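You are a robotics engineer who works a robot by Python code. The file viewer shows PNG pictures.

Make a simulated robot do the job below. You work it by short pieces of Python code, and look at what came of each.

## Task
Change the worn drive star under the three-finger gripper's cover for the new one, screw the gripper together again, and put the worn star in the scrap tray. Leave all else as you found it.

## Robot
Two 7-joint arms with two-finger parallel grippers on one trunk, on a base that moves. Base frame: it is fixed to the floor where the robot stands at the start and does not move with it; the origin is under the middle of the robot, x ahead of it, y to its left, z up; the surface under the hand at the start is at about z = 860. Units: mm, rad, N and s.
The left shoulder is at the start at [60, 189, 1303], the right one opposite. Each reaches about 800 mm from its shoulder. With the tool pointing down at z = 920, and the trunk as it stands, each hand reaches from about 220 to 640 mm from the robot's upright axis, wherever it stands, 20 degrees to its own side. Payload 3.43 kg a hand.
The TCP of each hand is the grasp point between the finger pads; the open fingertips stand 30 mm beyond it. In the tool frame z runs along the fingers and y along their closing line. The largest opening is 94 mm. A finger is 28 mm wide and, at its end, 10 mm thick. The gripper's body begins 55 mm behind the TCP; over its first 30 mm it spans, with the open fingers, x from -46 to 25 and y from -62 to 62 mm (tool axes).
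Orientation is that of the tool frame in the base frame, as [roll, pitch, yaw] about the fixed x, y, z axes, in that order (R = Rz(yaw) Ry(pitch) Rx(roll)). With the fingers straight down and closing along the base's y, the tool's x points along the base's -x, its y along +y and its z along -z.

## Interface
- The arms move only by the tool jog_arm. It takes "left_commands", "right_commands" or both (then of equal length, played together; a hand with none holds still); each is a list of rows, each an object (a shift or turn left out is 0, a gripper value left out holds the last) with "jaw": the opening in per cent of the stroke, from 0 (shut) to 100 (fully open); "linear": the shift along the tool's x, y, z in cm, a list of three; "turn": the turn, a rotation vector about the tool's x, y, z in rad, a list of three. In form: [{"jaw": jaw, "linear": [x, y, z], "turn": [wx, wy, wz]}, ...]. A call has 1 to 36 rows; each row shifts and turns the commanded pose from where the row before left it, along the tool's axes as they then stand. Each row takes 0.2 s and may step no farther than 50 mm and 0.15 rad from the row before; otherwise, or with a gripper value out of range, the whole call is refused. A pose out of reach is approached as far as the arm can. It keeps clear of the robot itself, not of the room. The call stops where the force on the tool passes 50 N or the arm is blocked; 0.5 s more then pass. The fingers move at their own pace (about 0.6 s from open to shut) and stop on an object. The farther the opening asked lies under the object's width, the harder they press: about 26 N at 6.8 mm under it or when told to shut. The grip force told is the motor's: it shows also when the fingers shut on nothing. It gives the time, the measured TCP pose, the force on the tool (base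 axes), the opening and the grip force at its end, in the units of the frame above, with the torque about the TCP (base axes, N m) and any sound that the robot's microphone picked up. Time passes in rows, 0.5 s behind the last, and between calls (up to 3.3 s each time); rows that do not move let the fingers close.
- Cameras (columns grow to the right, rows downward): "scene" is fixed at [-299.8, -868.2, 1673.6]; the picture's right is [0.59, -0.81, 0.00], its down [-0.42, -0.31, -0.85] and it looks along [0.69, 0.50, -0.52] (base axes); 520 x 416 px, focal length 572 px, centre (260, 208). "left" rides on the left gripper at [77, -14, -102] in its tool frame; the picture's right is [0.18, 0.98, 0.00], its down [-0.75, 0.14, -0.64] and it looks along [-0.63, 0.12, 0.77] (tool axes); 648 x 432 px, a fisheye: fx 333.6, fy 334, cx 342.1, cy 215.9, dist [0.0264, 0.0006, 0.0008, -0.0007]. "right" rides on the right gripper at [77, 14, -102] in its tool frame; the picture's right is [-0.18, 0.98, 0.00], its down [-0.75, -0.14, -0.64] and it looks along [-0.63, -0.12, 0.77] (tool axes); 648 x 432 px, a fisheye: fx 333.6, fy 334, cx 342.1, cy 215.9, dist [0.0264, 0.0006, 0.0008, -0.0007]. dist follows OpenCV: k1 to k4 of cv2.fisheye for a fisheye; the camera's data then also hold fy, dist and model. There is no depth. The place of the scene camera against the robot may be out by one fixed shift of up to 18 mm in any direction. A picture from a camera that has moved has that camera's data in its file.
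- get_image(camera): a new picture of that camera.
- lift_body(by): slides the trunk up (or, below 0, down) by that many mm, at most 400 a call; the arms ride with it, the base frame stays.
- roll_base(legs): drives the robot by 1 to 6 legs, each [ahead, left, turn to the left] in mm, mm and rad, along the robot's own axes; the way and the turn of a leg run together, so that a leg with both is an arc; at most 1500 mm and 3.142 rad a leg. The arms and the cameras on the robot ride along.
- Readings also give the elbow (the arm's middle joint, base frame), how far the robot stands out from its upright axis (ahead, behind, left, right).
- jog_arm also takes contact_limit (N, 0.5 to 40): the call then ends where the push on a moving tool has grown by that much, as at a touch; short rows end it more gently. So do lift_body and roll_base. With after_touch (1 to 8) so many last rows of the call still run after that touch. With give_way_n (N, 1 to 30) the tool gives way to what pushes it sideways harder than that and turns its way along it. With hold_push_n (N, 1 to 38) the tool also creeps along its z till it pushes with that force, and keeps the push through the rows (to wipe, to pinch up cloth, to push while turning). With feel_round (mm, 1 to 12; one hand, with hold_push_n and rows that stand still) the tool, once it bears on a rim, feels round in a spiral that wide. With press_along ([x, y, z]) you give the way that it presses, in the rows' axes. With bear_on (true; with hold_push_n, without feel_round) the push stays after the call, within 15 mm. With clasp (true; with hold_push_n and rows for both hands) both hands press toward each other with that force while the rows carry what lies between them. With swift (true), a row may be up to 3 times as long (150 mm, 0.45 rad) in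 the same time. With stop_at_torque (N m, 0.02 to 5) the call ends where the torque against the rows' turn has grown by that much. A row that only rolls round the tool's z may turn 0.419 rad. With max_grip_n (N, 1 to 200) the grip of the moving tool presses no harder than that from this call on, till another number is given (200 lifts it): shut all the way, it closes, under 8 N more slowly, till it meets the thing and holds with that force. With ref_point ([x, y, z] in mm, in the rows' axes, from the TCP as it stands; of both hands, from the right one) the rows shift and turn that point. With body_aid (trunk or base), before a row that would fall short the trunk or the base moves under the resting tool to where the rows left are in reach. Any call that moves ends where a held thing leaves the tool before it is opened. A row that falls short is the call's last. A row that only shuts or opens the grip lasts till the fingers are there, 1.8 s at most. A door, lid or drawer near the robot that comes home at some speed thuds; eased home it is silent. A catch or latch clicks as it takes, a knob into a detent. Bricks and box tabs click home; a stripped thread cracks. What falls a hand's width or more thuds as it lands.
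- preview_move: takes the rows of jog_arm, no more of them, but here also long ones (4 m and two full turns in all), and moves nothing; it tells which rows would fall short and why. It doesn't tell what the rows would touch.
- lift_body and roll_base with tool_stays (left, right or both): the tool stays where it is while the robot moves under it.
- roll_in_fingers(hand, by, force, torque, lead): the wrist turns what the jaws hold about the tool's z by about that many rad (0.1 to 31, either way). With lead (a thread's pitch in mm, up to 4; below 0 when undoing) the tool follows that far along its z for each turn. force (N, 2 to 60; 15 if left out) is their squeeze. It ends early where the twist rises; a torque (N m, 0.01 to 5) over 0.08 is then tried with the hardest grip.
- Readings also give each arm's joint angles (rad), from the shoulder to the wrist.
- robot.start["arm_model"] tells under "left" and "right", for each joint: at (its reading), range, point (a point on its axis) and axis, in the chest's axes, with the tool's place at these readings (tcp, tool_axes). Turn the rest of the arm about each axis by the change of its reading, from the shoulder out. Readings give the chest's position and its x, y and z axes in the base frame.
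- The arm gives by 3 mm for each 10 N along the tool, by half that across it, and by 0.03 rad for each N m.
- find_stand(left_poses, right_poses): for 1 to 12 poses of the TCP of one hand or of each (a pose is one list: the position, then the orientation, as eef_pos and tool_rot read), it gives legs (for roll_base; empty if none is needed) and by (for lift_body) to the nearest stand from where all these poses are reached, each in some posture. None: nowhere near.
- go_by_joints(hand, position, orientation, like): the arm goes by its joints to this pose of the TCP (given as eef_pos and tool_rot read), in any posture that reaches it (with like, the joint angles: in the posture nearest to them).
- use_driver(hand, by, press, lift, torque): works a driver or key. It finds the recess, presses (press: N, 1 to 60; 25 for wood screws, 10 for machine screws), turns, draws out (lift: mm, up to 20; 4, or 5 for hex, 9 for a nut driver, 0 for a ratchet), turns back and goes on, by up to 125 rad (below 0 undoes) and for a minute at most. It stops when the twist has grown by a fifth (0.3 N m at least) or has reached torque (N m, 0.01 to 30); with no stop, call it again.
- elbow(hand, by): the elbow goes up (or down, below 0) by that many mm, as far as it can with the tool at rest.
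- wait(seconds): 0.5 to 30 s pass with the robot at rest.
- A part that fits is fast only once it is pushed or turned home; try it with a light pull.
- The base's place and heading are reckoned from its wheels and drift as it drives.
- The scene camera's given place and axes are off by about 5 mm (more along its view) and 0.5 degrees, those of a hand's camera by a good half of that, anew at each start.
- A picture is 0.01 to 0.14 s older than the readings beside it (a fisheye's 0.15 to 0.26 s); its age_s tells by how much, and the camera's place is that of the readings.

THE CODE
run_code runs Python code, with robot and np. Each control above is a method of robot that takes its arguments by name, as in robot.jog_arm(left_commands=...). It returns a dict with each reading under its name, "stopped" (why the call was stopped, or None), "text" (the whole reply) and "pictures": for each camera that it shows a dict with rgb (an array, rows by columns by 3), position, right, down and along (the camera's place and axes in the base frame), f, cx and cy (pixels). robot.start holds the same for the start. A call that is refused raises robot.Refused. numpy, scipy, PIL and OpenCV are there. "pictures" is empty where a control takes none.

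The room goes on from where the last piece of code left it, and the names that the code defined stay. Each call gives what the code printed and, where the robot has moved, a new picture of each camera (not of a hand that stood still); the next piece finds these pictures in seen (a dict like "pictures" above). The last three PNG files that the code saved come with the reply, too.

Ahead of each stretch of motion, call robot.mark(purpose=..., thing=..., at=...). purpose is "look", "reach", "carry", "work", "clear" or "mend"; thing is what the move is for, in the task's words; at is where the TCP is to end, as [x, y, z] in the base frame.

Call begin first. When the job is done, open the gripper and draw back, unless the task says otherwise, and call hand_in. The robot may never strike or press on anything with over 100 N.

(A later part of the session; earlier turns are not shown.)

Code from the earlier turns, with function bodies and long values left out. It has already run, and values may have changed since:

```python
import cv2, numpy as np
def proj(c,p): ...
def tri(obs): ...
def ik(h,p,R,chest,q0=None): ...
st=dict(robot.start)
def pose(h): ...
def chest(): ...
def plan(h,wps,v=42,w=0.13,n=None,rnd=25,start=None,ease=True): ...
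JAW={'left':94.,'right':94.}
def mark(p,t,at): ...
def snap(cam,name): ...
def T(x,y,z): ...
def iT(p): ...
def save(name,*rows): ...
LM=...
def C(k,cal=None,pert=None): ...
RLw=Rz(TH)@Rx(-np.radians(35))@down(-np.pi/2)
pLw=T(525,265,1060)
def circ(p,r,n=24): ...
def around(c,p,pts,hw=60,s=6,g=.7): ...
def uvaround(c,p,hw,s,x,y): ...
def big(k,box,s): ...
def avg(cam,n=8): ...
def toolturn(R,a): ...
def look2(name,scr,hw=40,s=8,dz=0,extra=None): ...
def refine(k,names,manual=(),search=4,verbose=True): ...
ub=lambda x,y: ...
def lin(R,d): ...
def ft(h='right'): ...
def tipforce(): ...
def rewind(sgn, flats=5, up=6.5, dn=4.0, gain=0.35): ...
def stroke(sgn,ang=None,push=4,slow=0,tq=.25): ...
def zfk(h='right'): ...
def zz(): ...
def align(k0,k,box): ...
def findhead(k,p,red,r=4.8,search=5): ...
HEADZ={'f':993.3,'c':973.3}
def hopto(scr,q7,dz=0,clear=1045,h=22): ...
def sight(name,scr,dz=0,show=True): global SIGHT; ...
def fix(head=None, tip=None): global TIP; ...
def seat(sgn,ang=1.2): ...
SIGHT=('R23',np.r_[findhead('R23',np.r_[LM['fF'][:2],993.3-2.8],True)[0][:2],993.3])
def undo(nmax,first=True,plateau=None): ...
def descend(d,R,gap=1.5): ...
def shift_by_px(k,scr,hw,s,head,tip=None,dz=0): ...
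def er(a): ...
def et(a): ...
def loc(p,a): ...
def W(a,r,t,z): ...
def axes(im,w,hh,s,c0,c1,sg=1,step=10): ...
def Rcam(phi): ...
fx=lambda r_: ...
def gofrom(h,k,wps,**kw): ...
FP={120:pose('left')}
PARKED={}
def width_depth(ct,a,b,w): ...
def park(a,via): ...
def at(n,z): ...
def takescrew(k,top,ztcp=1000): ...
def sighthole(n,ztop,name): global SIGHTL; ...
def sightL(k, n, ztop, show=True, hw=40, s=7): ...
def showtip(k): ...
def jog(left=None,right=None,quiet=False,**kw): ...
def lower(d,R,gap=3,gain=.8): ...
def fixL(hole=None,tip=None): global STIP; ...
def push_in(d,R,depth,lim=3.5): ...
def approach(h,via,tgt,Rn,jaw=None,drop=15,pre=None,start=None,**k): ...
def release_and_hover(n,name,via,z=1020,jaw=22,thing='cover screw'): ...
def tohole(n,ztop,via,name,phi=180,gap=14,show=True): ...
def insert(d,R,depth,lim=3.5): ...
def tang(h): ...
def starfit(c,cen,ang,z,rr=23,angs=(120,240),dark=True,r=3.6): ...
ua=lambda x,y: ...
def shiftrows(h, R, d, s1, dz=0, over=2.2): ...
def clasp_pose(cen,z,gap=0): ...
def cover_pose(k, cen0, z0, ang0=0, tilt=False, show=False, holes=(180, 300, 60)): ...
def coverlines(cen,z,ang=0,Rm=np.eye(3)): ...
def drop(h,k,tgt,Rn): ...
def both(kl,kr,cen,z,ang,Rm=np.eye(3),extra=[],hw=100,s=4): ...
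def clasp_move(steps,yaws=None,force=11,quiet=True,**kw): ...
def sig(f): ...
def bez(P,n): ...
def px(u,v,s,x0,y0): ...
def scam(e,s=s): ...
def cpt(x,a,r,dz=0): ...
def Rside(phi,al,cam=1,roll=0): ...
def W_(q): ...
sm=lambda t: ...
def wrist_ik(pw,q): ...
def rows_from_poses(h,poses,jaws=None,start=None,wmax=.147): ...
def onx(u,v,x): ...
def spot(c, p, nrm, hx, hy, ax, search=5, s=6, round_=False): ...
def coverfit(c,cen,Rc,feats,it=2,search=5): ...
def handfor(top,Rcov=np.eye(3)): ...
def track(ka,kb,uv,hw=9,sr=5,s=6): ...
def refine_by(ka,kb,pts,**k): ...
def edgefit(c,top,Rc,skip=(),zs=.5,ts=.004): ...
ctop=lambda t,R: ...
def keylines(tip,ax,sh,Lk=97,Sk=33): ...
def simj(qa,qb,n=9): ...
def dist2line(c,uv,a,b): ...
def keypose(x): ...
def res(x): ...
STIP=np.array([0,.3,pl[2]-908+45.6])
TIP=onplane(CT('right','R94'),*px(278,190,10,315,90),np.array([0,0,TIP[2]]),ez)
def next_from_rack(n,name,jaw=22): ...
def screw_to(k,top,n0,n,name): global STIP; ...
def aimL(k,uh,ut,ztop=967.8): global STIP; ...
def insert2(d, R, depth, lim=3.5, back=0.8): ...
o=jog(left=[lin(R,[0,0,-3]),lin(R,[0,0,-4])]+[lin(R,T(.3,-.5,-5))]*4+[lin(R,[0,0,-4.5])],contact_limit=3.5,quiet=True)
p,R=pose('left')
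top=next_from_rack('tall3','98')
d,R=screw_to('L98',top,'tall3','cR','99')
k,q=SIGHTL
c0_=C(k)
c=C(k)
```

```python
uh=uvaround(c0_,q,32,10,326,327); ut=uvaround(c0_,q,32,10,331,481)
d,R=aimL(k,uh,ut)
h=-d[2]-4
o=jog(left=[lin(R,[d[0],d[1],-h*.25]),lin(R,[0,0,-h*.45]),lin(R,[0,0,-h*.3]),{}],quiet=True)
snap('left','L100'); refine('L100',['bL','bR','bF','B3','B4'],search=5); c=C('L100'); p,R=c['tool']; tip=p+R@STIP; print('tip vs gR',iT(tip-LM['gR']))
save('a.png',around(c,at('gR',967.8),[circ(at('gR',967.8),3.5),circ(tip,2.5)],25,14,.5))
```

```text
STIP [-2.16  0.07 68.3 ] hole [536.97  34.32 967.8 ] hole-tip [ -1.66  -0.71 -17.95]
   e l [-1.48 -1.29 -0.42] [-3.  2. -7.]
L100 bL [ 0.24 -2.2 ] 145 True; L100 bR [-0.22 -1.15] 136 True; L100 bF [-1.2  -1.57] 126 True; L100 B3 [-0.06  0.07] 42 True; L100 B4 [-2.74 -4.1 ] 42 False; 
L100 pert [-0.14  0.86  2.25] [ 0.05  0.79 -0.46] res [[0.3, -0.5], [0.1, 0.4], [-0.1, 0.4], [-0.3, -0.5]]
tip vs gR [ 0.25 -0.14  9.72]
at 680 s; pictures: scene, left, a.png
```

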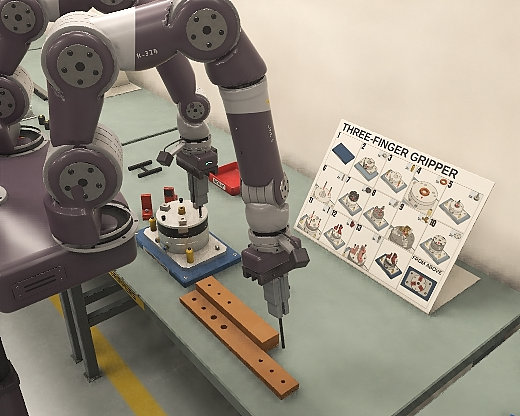

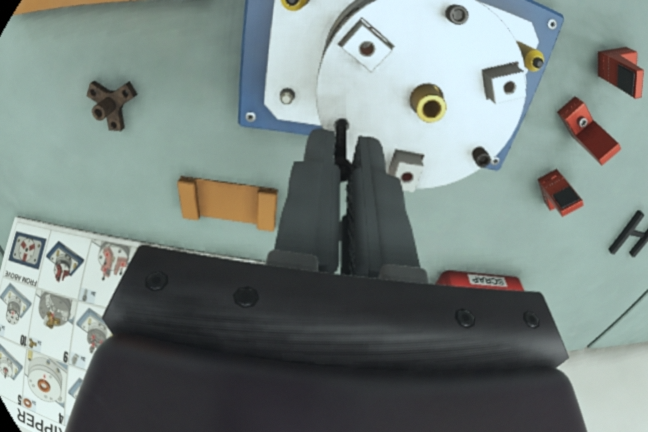

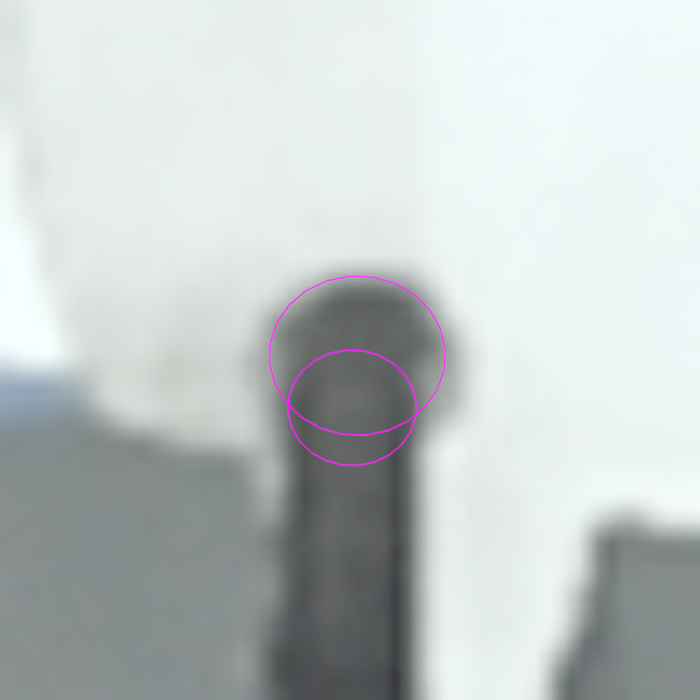

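```python
p,R=pose('left')
o=jog(left=[lin(R,[0,0,-5])]*3+[lin(R,T(.35,0,-5))]*5+[lin(R,[0,0,-3.5])],contact_limit=3.5,quiet=True); print(o['stopped']); ft('left')
p,R=pose('left'); print('tip z',(p+R@STIP)[2])
c=C('L100')
save('a.png',[around(c,at(n,975),[circ(at(n,976.8),4.5),circ(at(n,967.8),4.5)],20,14) for n in('cN','cL')])
print(iT(pLw),[iT(RLw[:,i]).round(2) for i in range(3)],HEADZ)
print({a:(iT(v[0]).round(1),np.round(iT(v[1][:,0]),2)) for a,v in PARKED.items()}); print({a:(iT(v[0]).round(1),np.round(iT(v[1][:,0]),2)) for a,v in FP.items()})
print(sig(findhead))
```

```text
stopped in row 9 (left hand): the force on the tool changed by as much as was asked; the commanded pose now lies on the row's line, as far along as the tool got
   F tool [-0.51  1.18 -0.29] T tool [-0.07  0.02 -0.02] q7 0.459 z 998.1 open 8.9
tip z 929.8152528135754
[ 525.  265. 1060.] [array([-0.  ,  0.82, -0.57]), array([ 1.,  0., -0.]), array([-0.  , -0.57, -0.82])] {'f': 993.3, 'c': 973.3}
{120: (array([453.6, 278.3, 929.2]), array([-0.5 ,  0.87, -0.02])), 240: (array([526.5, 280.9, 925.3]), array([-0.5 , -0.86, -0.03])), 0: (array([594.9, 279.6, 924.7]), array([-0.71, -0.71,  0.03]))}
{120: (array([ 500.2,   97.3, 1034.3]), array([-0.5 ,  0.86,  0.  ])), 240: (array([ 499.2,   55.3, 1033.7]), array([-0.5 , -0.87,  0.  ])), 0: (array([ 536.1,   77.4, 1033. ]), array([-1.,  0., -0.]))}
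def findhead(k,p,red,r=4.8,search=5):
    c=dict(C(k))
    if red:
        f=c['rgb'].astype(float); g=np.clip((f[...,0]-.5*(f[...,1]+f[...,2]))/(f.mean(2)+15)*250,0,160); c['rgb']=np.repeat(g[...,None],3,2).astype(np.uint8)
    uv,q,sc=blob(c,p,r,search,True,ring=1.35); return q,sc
at 682 s; pictures: scene, left, a.png
```

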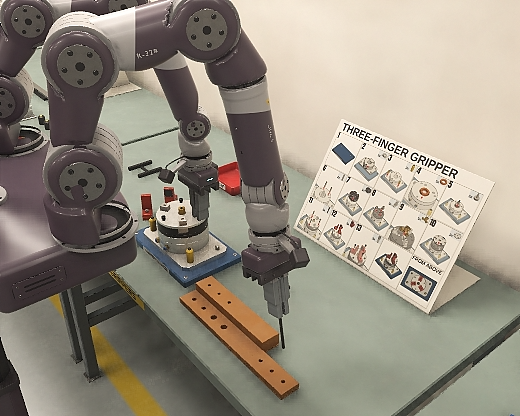

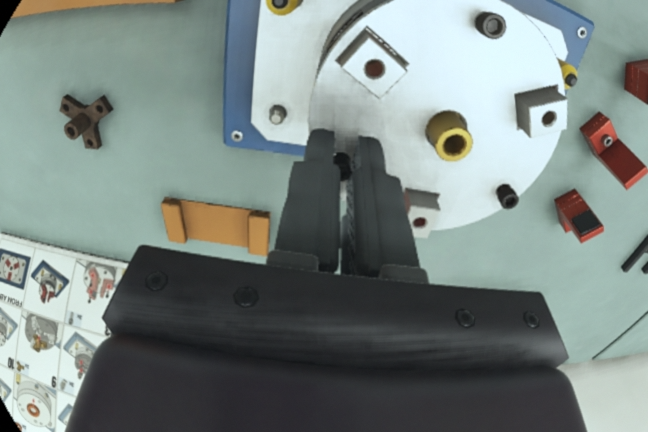

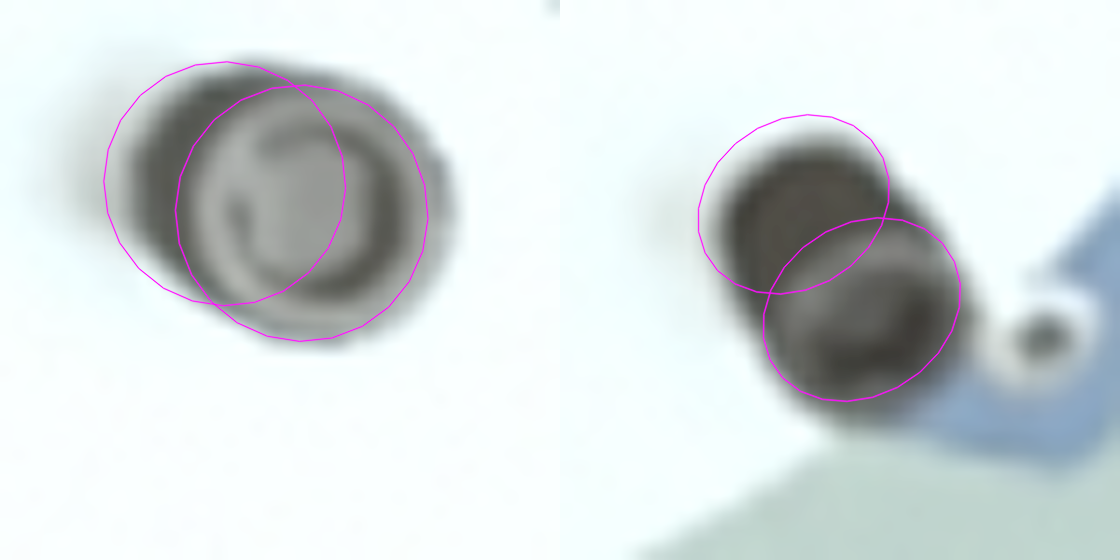

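```python
HEADZ['c']=973.3
pl,Rl=pose('left'); pr,Rr=pose('right'); ch=chest()
tgt=np.r_[LM['gR'][:2],977.3+22]
for phi in(300,320,335):
    q,e=ik('right',tgt-Rcam(phi)@TIP,Rcam(phi),ch,np.array([-.4,.1,.7,1.8,.45,.4,-2.])); print(phi,q.round(2),round(e,2))
JAW['left']=22
ll=[{'jaw':22/.94}]+plan('left',[(pl+[0,0,50],Rl,None),(pLw,RLw,None)],rnd=30)
Rn=Rcam(325)
rr=[{}]*4+approach('right',[(T(490,-160,1135),Rcam(295))],tgt-Rn@TIP,Rn,rnd=40)
print(len(ll),len(rr))
z_=lambda rows,n:[r_ or {'linear':[0,0,0]} for r_ in rows+[{}]*(n-len(rows))]
n_=max(len(ll),len(rr)); print(robot.preview_move(left_commands=z_(ll,n_),right_commands=z_(rr,n_))['text'])
```

```text
300 [-0.61  0.39  0.59  1.53 -0.    0.63 -1.49] 0.0
320 [-0.61  0.39  0.6   1.53 -0.    0.63 -1.84] 0.0
335 [-0.61  0.39  0.6   1.53 -0.    0.63 -2.11] 0.0
17 20
every row is in reach
at 682 s; pictures: scene
```

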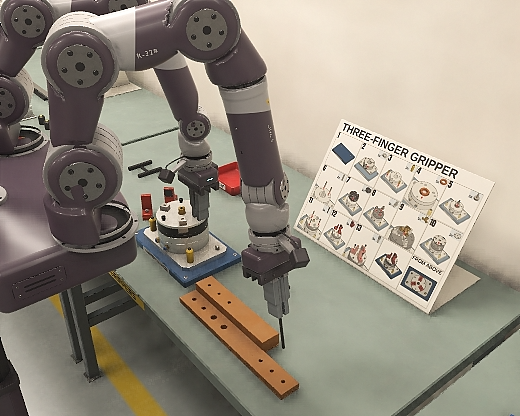

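```python
Rn=Rcam(8)
rr=[{}]*3+approach('right',[(T(490,-160,1135),Rcam(320))],tgt-Rn@TIP,Rn,rnd=40,w=.145)
n_=max(len(ll),len(rr)); print(n_,robot.preview_move(left_commands=z_(ll,n_),right_commands=z_(rr,n_))['text'])
mark('reach','cover screw',tgt+[0,0,TIP[2]-22])
o=jog(ll,rr)
LM['cR'][:2]=LM['gR'][:2]
d,R=sight('101','cR',dz=4)
snap('left','L101'); refine('L101',['bL','bR','bF','B3','B2'],search=5); c=C('L101'); p,R=pose('right'); tip=p+R@TIP
save('b.png',around(c,tip-[0,0,10],[circ(tip,2.2),np.array([tip,p]),circ(at('cR',977.3),4.5)],50,8))
```

```text
21 every row is in reach
t 687.6 stopped: None
  left [578.9, 115.2, 1059.7] [-3.138, 0.616, 1.304] F [-1.0, -0.2, 0.4] T [-0.01, 0.01, -0.01] open 21.9 0.0 q [0.557, 0.29, 1.112, 1.232, 0.639, 0.969, -2.613]
  right [525.6, -108.0, 1101.1] [3.137, -0.001, -0.124] F [0.5, 0.5, -0.4] T [-0.01, -0.01, 0.01] open 4.3 26.2 q [-0.607, 0.689, 0.007, 1.923, -0.007, 0.518, -2.679]
  > left joints allow a turn about the tool's z of: [0.349, -5.76]
  > right joints allow a turn about the tool's z of: [5.585, -0.349]
   e l [ 2.73 -0.62 -0.3 ] [-5.  3. -1.]
   e r [ 1.68  2.54 -0.11] [-4. -4.  3.]
head-tip [  0.98  -0.76 -20.93] score 94 vs map [ 0.24 -0.87] lean [ 2.31 -3.68]
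L101 bL [-0.47 -1.52] 27 True; L101 bR [2.63 3.49] 1 False; L101 bF [-0.67  0.91] 44 True; L101 B3 [-0.1   4.92] -1 False; L101 B2 [ 3.63 -3.39] 4 False; 
L101 pert [ 0.37  0.08 -0.12] [-0.17 -0.45  0.15] res [[0.0, -0.5], [0.1, 0.5]]
at 688 s; pictures: scene, right, left, a.png, b.png
```

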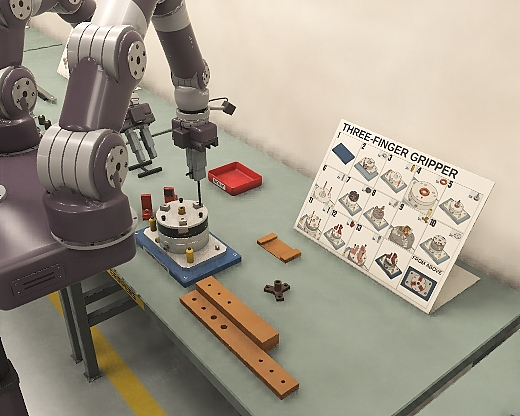

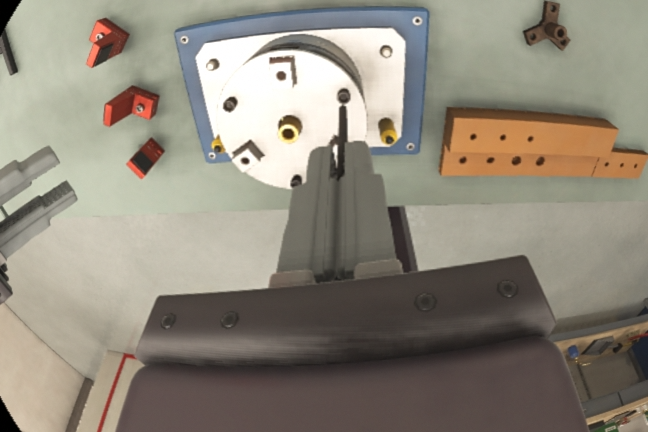

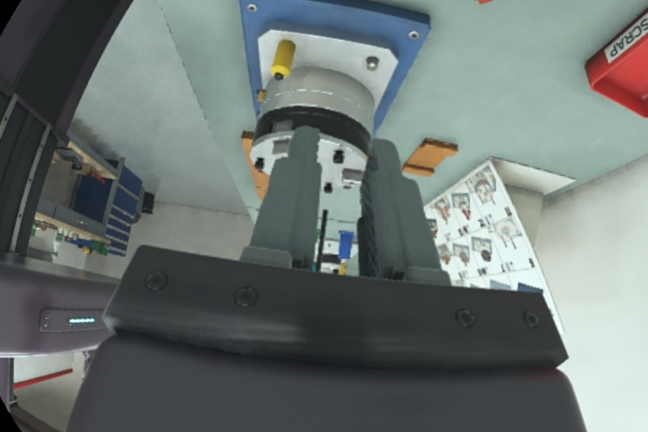

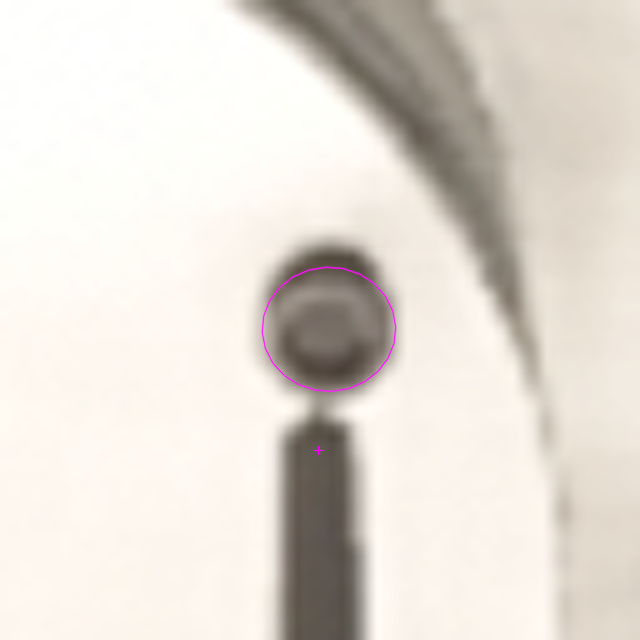

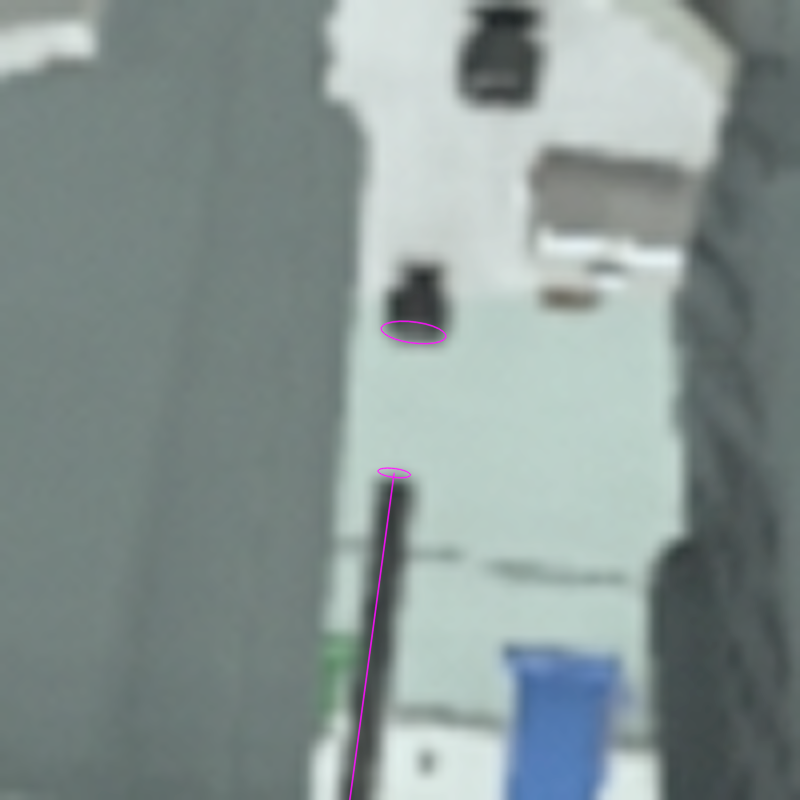

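```python
k,top=SIGHT; c0_=C(k); uh=uvaround(c0_,top,32,10,329,336); ut=uvaround(c0_,top,32,10,318,451)
refine(k,['bL','bF','B1','B2','B3','B4'],search=5); cr=C(k); cl=C('L101')
u0=np.round(proj(cl,tip-[0,0,10])).astype(int)-50
hl=px(417,336,8,*u0); tl=px(396,483,8,*u0)
ph,r1=tri([(cr,*uh),(cl,*hl)]); pt,r2=tri([(cr,*ut),(cl,*tl)]); p,R=cr['tool']
print('head',iT(ph),r1,'tip',iT(pt),r2,'tip in tool',R.T@(pt-p),'d',iT(ph-pt))
```

```text
R101 bL [-0.06 -1.13] 143 True; R101 bF [-0.5  -1.07] 137 True; R101 B1 [-0.65 -0.64] 39 True; R101 B2 [-0.4  -0.36] 29 True; R101 B3 [-0.48 -0.04] 41 True; R101 B4 [-0.39 -0.25] 36 True; 
R101 pert [0.64 0.59 0.48] [-0.96 -0.11 -0.19] res [[-0.4, 0.3], [-0.5, -0.1], [-0.0, -0.2], [0.1, -0.1], [0.4, -0.0], [0.4, 0.1]]
head [537.34  33.88 977.78] [array([-0.1, -0.3]), array([-0.2,  0. ])] tip [537.    34.67 999.23] [array([-0.1, -0.3]), array([-0.2,  0. ])] tip in tool [  1.48  -0.51 102.68] d [  0.34  -0.79 -21.45]
at 688 s; pictures: none, as the robot has not moved
```

```python
TIP=np.array([1.35,-.5,102.6]); p,R=cr['tool']; d=ph-(p+R@TIP); print(iT(d))
h=-d[2]-1.5
o=jog([{'jaw':100},{},{},{}],[lin(R,[d[0],d[1],-h*.4]),lin(R,[0,0,-h*.42]),lin(R,[0,0,-h*.18]),{}],quiet=True)
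def RPT(): return [float(TIP[0]),float(TIP[1]),0.]
def seat(sgn,ang=1.2,push=4):
    o=jog(right=[{},{},{}]+[{'turn':[0,0,sgn*.1]}]*int(round(ang/.1)),hold_push_n=push,stop_at_torque=.25,quiet=True,ref_point=RPT())
    print('  seat: tip z',round(zz()-TIP[2],1),'tip force',tipforce().round(1),'q7',st['right_joint angles'][6],o['stopped']); return o
def peek(name,n,hw=30,s=9,z=975):
    snap('left','L'+name); snap('right','R'+name); refine('L'+name,['bL','bF','B1','B4'],search=5,verbose=False)
    save('a.png',[around(C('L'+name),at(n,z),[circ(at(n,z_),4.5) for z_ in(HEADZ[n[0]],)],hw,s),around(C('R'+name),at(n,z),[],hw,s)])
peek('102','cR'); print(zz()-TIP[2])
```

```text
[  0.47  -0.76 -21.53]
   e l [ 2.32 -0.63 -1.2 ] [-9.  4. -1.]
   e r [ 1.08  0.68 -0.48] [-3. -6.  3.]
979.2819714215706
at 689 s; pictures: scene, right, left, a.png
```

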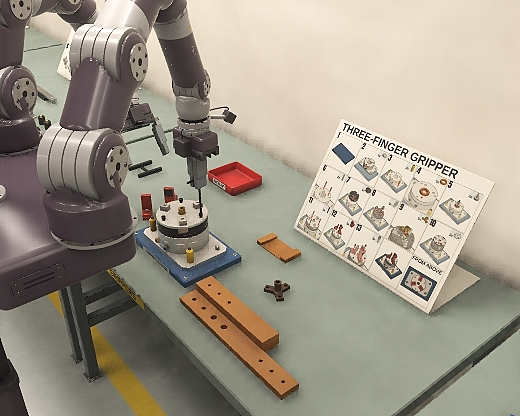

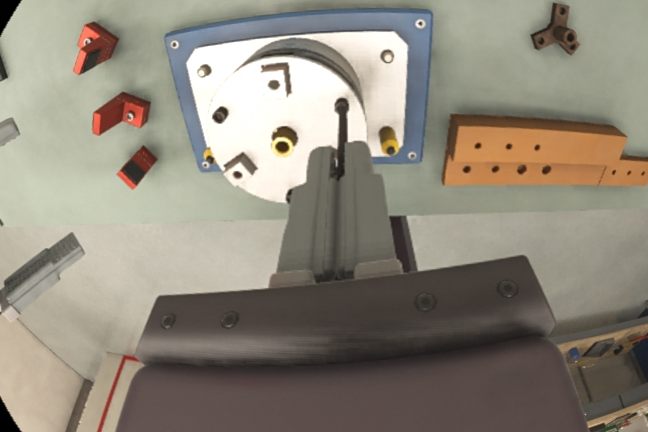

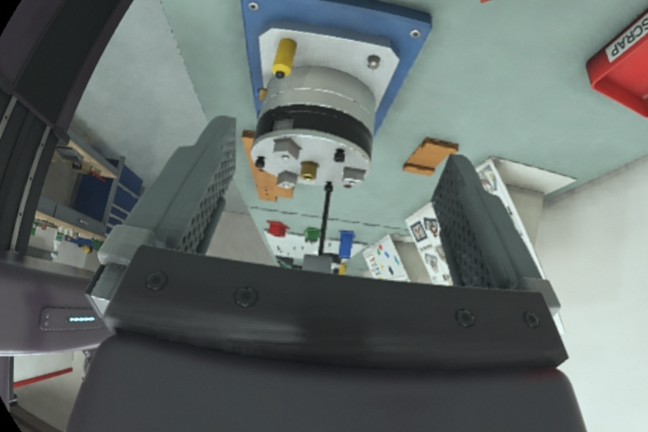

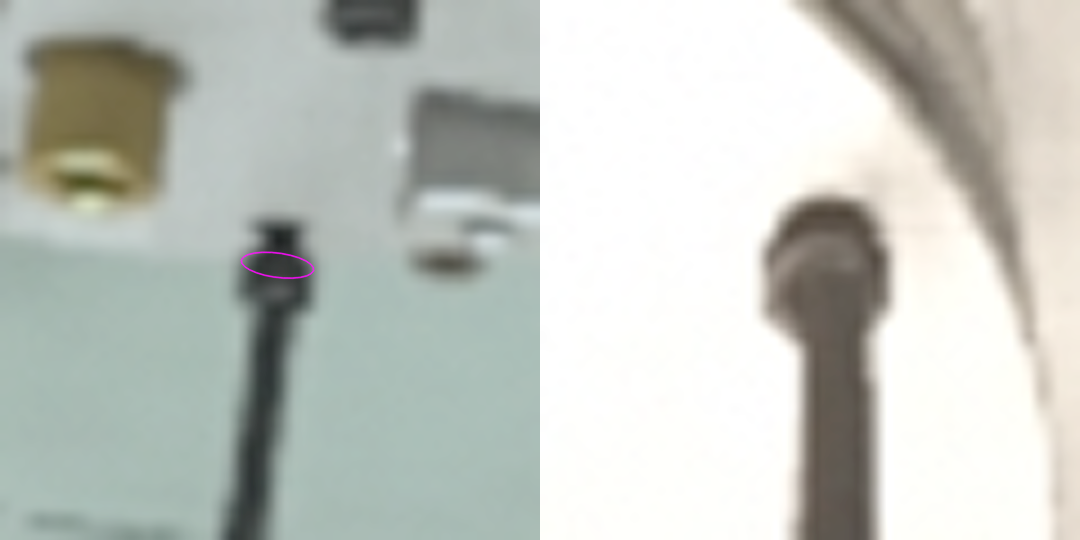

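```python
p,R=pose('right'); mark('work','cover screw',p-[0,0,9])
o=seat(1,1.2); ft()
peek('103','cR')
```

```text
seat: tip z 978.5 tip force [-0.3  0.2 -2.4] q7 -1.487 None
   F tool [-0.39 -0.49 -2.4 ] T tool [-0.02 -0.04 -0.03] q7 -1.487 z 1080.3 open 4.3
at 692 s; pictures: scene, right, a.png
```

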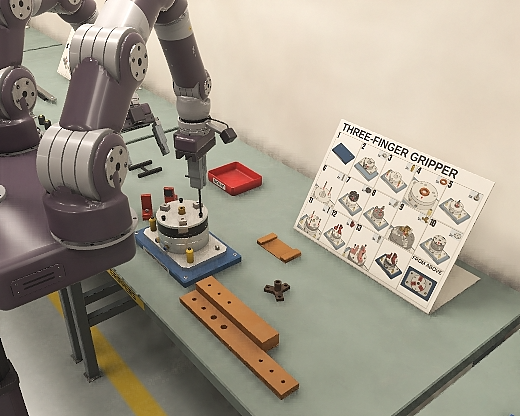

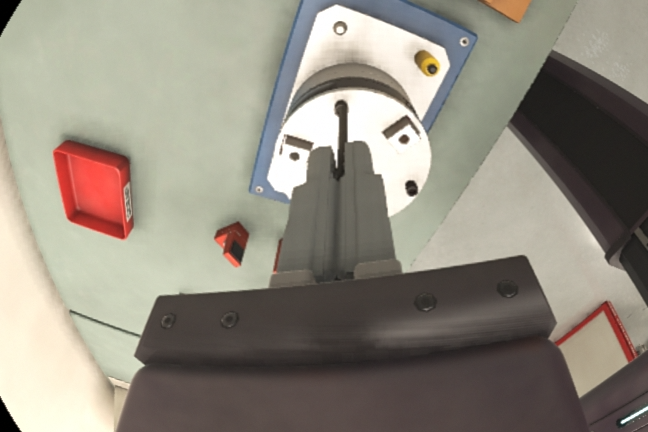

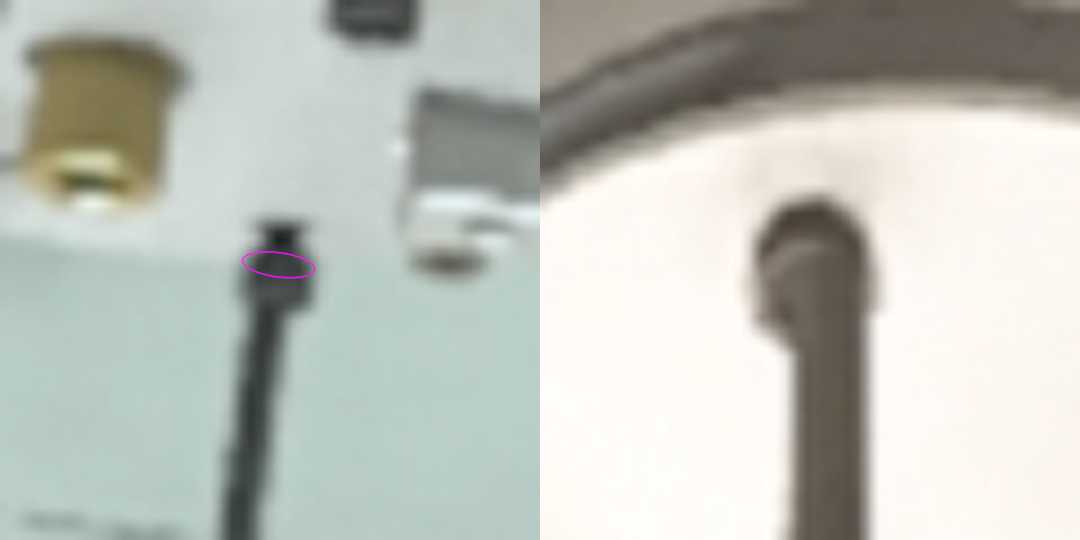

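```python
rows=[{'linear':[-.015,-.06,0]},{'linear':[-.015,-.06,0]},{}]+[{'turn':[0,0,.1]}]*11
o=jog(right=rows,hold_push_n=4,stop_at_torque=.25,quiet=True,ref_point=RPT())
print('tip z',round(zz()-TIP[2],1),'tip force',tipforce().round(1),'q7',st['right_joint angles'][6],o['stopped'])
peek('104','cR')
```

```text
tip z 977.0 tip force [-0.8 -0.1 -2.5] q7 -0.393 None
at 695 s; pictures: scene, right, a.png
```

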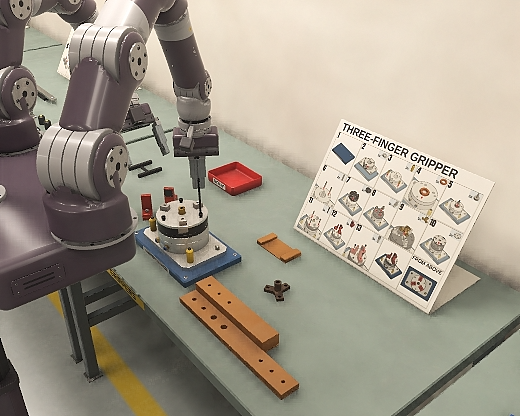

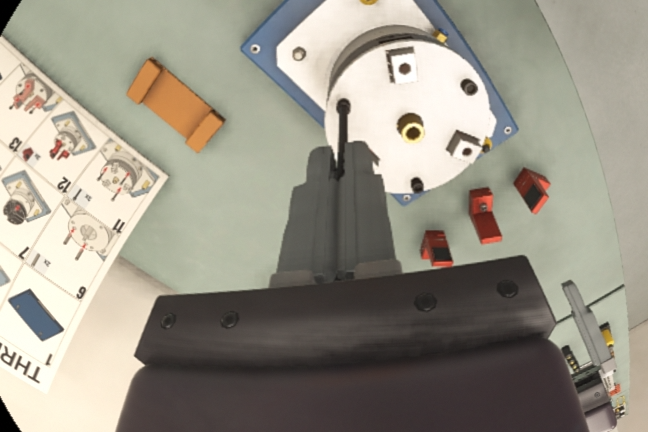

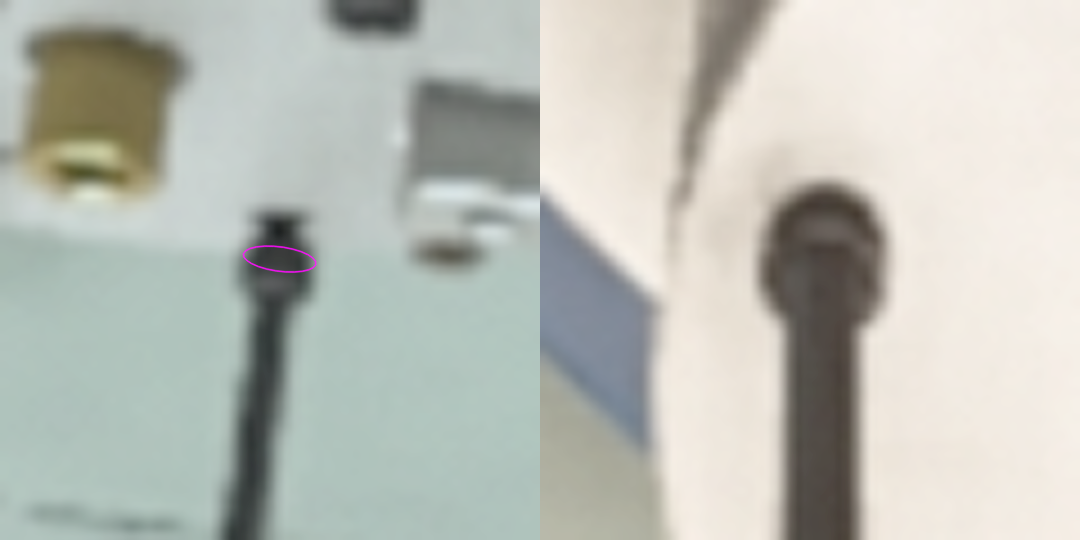

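```python
def stroke(sgn,ang=None,push=4,slow=0,tq=.25,step=.38):
    q7=st['right_joint angles'][6]
    if ang is None: ang=2.75-sgn*q7
    rows=[{'turn':[0,0,sgn*.12]}]*slow; rest=ang-.12*slow
    if rest>0: n=int(np.ceil(rest/step)); rows+=[{'turn':[0,0,sgn*rest/n]}]*n
    o=jog(right=rows+[{}],hold_push_n=push,stop_at_torque=tq,quiet=True,ref_point=RPT()); p,R=pose('right')
    print('  stroke',round(st['right_joint angles'][6]-q7,2),'tip force',tipforce().round(1),'Tz',round((R.T@st['right_wrist_torque'])[2],3),'tip z',round(zz()-TIP[2],1),'open',st['right_opening'],o['stopped'],[l_ for l_ in o['text'].split('\n') if 'sound' in l_ or 'heard' in l_])
    return o
o=stroke(1,step=.25)
peek('105','cR')
```

```text
stroke 3.14 tip force [-0.5 -0.6 -4.1] Tz -0.02 tip z 974.3 open 4.3 None []
at 699 s; pictures: scene, right, a.png
```

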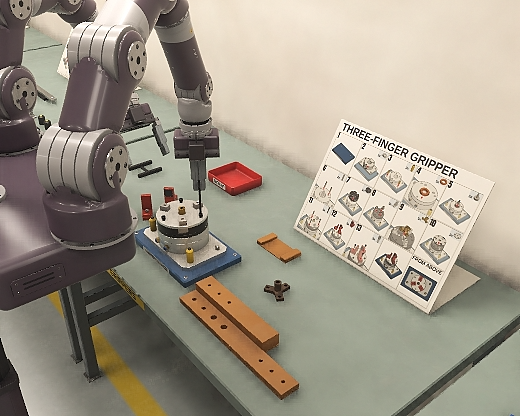

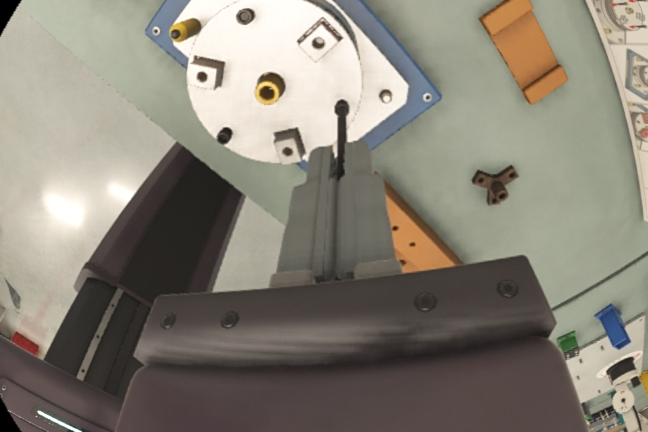

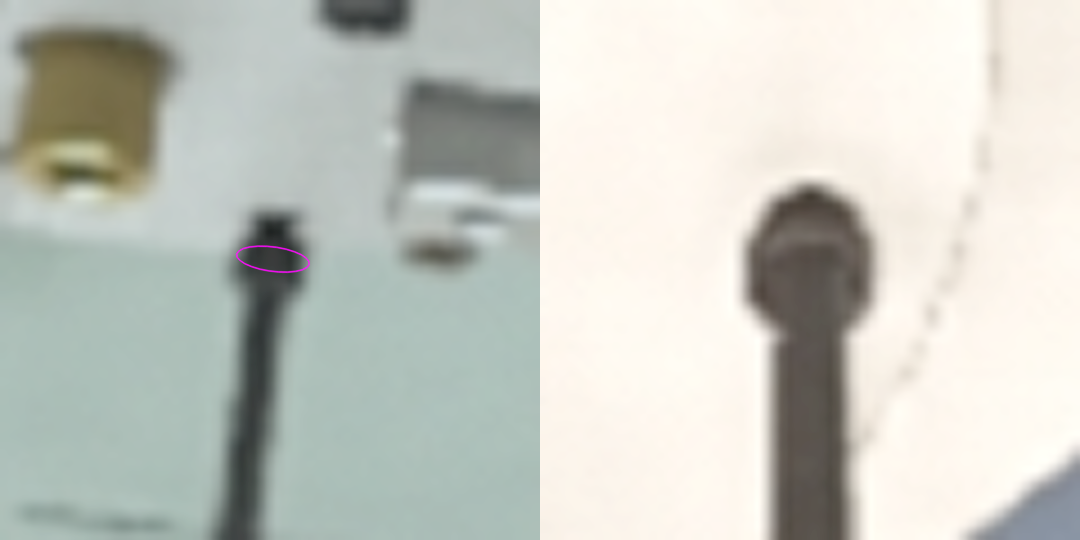

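```python
def rewind(sgn,flats=5,up=6.5,dn=4.0,gain=.35):
    f=tipforce(); c=np.clip(f[:2]*gain,-1,1); a=-sgn*(flats*np.pi/3+.05); n=int(np.ceil(abs(a)/.41))
    rows=[{'linear':[float(c[0]/10),float(c[1]/10),-up/10]},{}]+[{'turn':[0,0,a/n]}]*n+[{},{'linear':[0,0,dn/20]},{'linear':[0,0,dn/20]},{},{}]
    o=jog(right=rows,quiet=True,ref_point=RPT()); f=tipforce(); print('  set in: tip force',f.round(1),'tip z',round(zz()-TIP[2],1),'q7',st['right_joint angles'][6],o['stopped'])
    return f
f=rewind(1)
if f[2]<-3: seat(1)
o=stroke(1)
peek('106','cR')
```

```text
e r [-1.52  1.32 -1.91] [ 1. -8.  4.]
  set in: tip force [-1.  -1.2  0.3] tip z 974.8 q7 -2.529 None
  stroke 5.27 tip force [ 0.4 -0.6 -5. ] Tz -0.021 tip z 973.2 open 4.3 None []
at 706 s; pictures: scene, a.png
```

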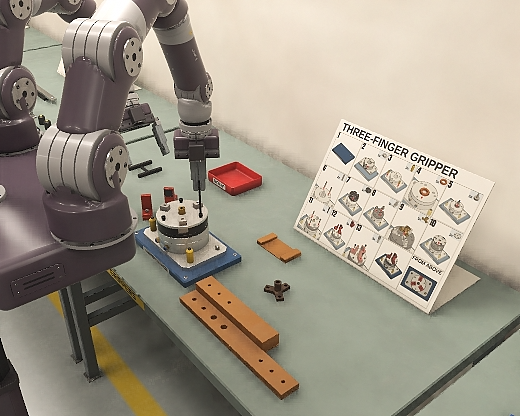

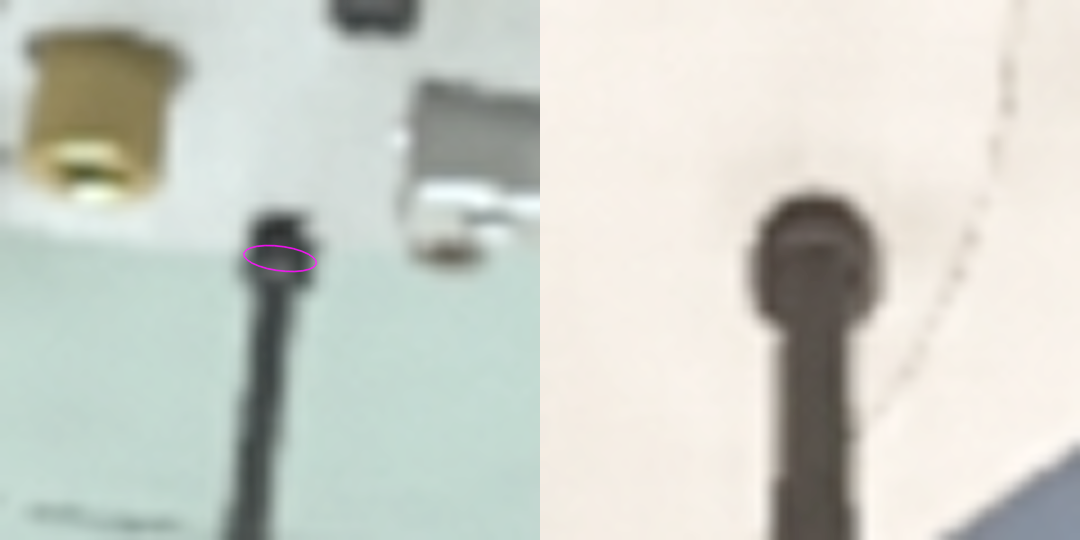

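```python
def runin(zstop,nmax=4):
    for i in range(nmax):
        if zz()-TIP[2]<zstop: break
        f=rewind(1)
        if f[2]<-3:
            print('  not in at once'); o=seat(1)
            if o['stopped']: return o
        o=stroke(1,tq=.15)
        if o['stopped']: return o
runin(971.4,3)
peek('107','cR')
```

```text
e r [ 0.04 -0.32  1.69] [-4. -6. 11.]
  set in: tip force [ -0.5  -0.1 -12.7] tip z 977.5 q7 -2.536 None
  not in at once
  seat: tip z 977.4 tip force [-0.5 -0.6 -2.2] q7 -1.332 None
  stroke 4.08 tip force [ 0.5 -0.4 -2.4] Tz 0.01 tip z 974.8 open 4.3 None []
   e r [ 1.59 -0.49 -2.5 ] [-0.  0.  6.]
  set in: tip force [-0.5  0.1  0.3] tip z 974.5 q7 -2.536 None
  stroke 5.28 tip force [-0.6 -0.5 -2.9] Tz -0.03 tip z 973.8 open 4.3 None []
   e r [-1.36 -0.33 -3.41] [  1. -10.   1.]
  set in: tip force [-0.3 -0.1  1. ] tip z 973.6 q7 -2.532 None
  stroke 5.27 tip force [ 0.4 -0.6 -4.6] Tz 0.01 tip z 972.8 open 4.3 None []
at 731 s; pictures: scene, a.png
```

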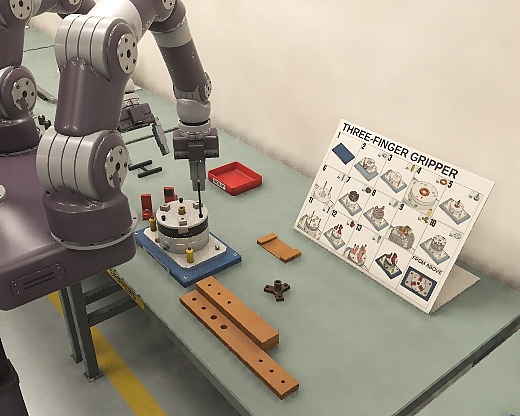

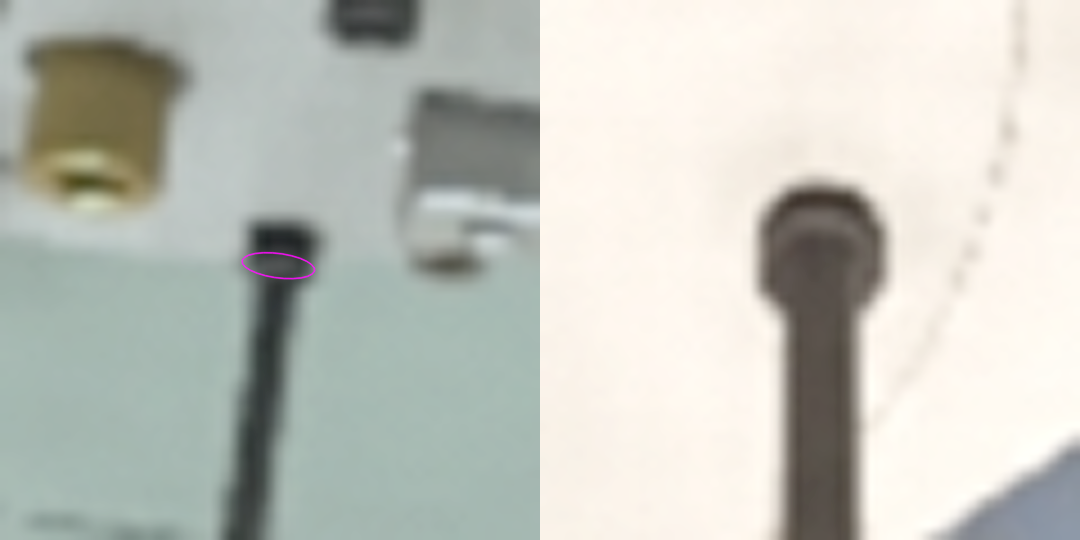

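```python
f=rewind(1,dn=3.0)
o=stroke(1,tq=.25,step=.2,push=5); ft()
peek('108','cR')
```

```text
e r [-0.42  1.86 -2.  ] [-2. -3. -5.]
  set in: tip force [ 0.2 -0.3 -0.3] tip z 974.8 q7 -2.532 None
  stroke 1.99 tip force [ 0.5 -0.5  0.6] Tz -0.04 tip z 972.5 open 4.4 stopped in row 11 (right hand): the torque grew by the amount asked; the commanded pose is now the measured one []
   F tool [ 0.81 -0.27  0.6 ] T tool [ 0.05  0.05 -0.04] q7 -0.545 z 1073.9 open 4.4
at 739 s; pictures: scene, right, a.png
```

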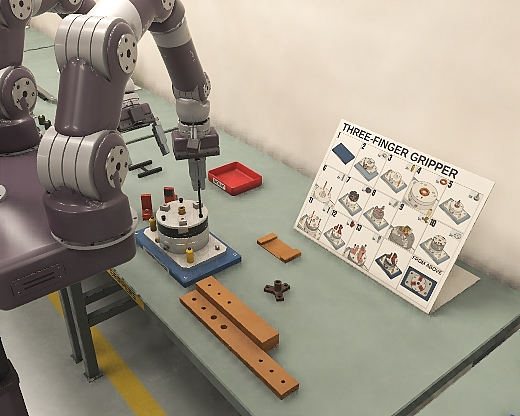

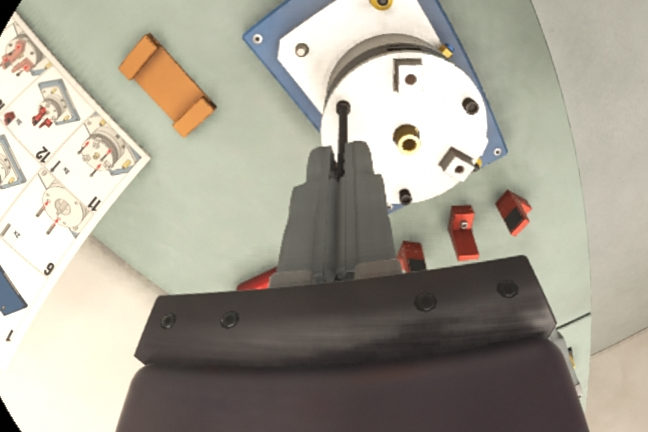

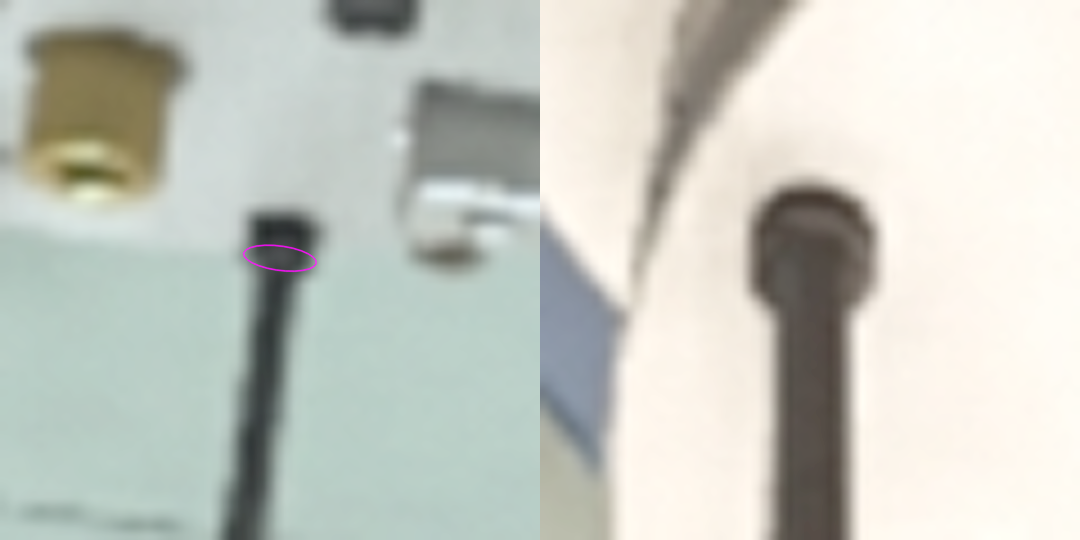

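```python
def snug(tq=.33,n=10,step=.04,push=6):
    q7=st['right_joint angles'][6]
    o=jog(right=[{}]+[{'turn':[0,0,step]}]*n,hold_push_n=push,stop_at_torque=tq,quiet=True,ref_point=RPT()); p,R=pose('right')
    print('  snug',round(st['right_joint angles'][6]-q7,3),'Tz',round((R.T@st['right_wrist_torque'])[2],3),'tip z',round(zz()-TIP[2],1),'open',st['right_opening'],o['stopped'],[l_ for l_ in o['text'].split('\n') if 'heard' in l_])
    return o
o=snug(); ft()
```

```text
snug 0.395 Tz -0.3 tip z 971.9 open 4.6 None []
   F tool [ 2.34 -1.83 -7.19] T tool [ 0.18  0.   -0.3 ] q7 -0.15 z 1073.8 open 4.6
at 742 s; pictures: scene, right
```

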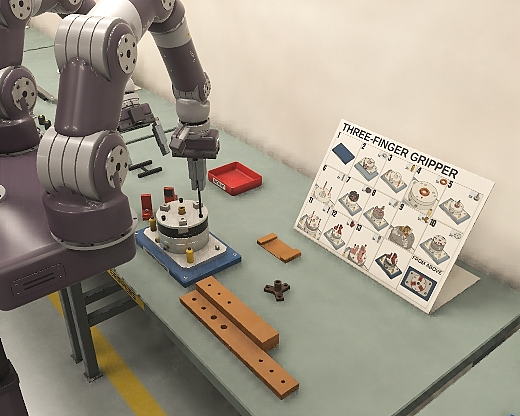

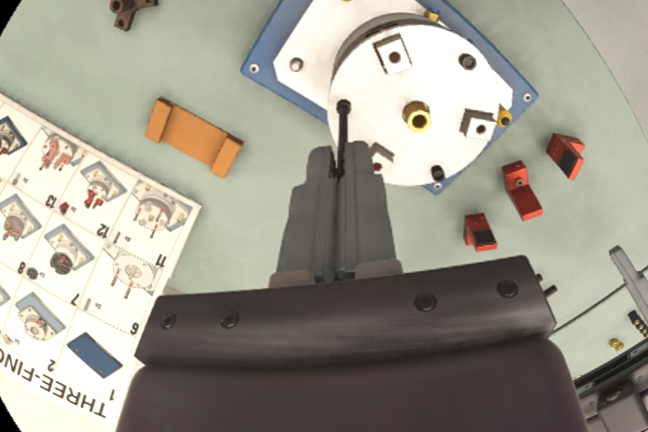

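```python
def tz(n=1):
    p,R=pose('right'); return round(float((R.T@st['right_wrist_torque'])[2]),3)
o=jog(right=[{'turn':[0,0,.03]},{'turn':[0,0,.03]},{},{}],quiet=True,ref_point=RPT(),stop_at_torque=.15); print(tz(),st['right_opening'],st['right_joint angles'][6],o['stopped'],[l_ for l_ in o['text'].split('\n') if 'heard' in l_]); ft()
snap('right','R109'); save('a.png',[big('R108',(315,85,375,185),7),big('R109',(315,85,375,185),7)])
```

```text
e r [-1.41 -1.16  0.4 ] [-4. -0. -1.]
-0.28 4.6 -0.089 None []
   F tool [ 2.15 -2.02 -4.78] T tool [ 0.19 -0.02 -0.28] q7 -0.089 z 1074.2 open 4.6
at 743 s; pictures: scene, right, a.png
```

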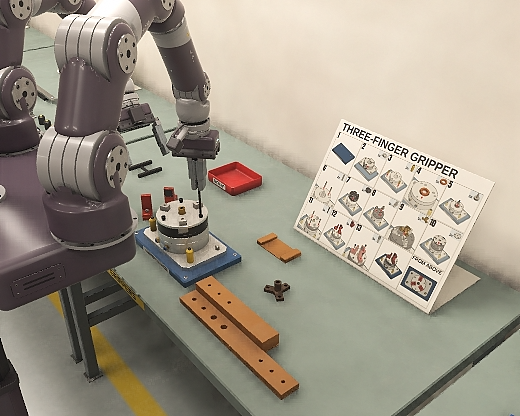

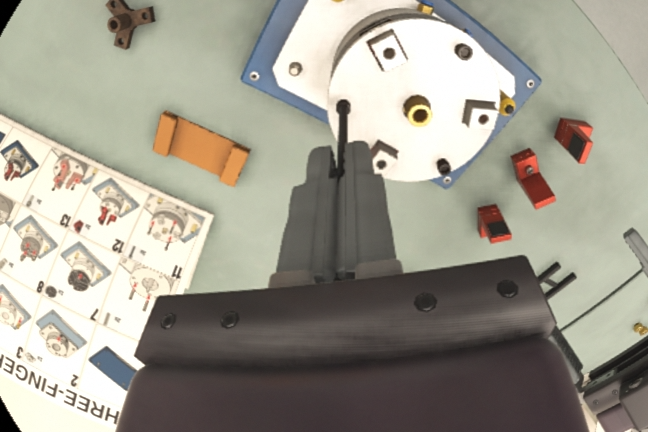

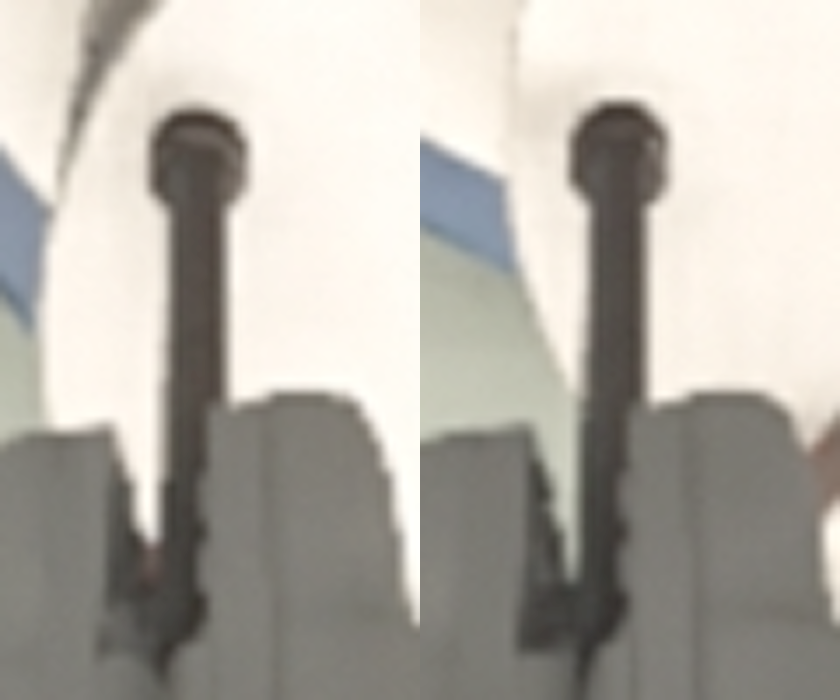

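```python
o=jog(right=[{'turn':[0,0,-.11]}]*3+[{}],quiet=True,ref_point=RPT()); print(tz(),st['right_opening'],st['right_joint angles'][6]); ft()
snap('right','R110'); save('a.png',[big('R108',(315,85,375,185),7),big('R109',(315,85,375,185),7),big('R110',(315,85,375,185),7)])
```

```text
e r [-1.55 -1.06  0.3 ] [  2.  -1. -18.]
0.09 4.5 -0.414
   F tool [ 0.07  0.33 -4.6 ] T tool [ 0.03 -0.05  0.09] q7 -0.414 z 1074.1 open 4.5
at 744 s; pictures: scene, right, a.png
```

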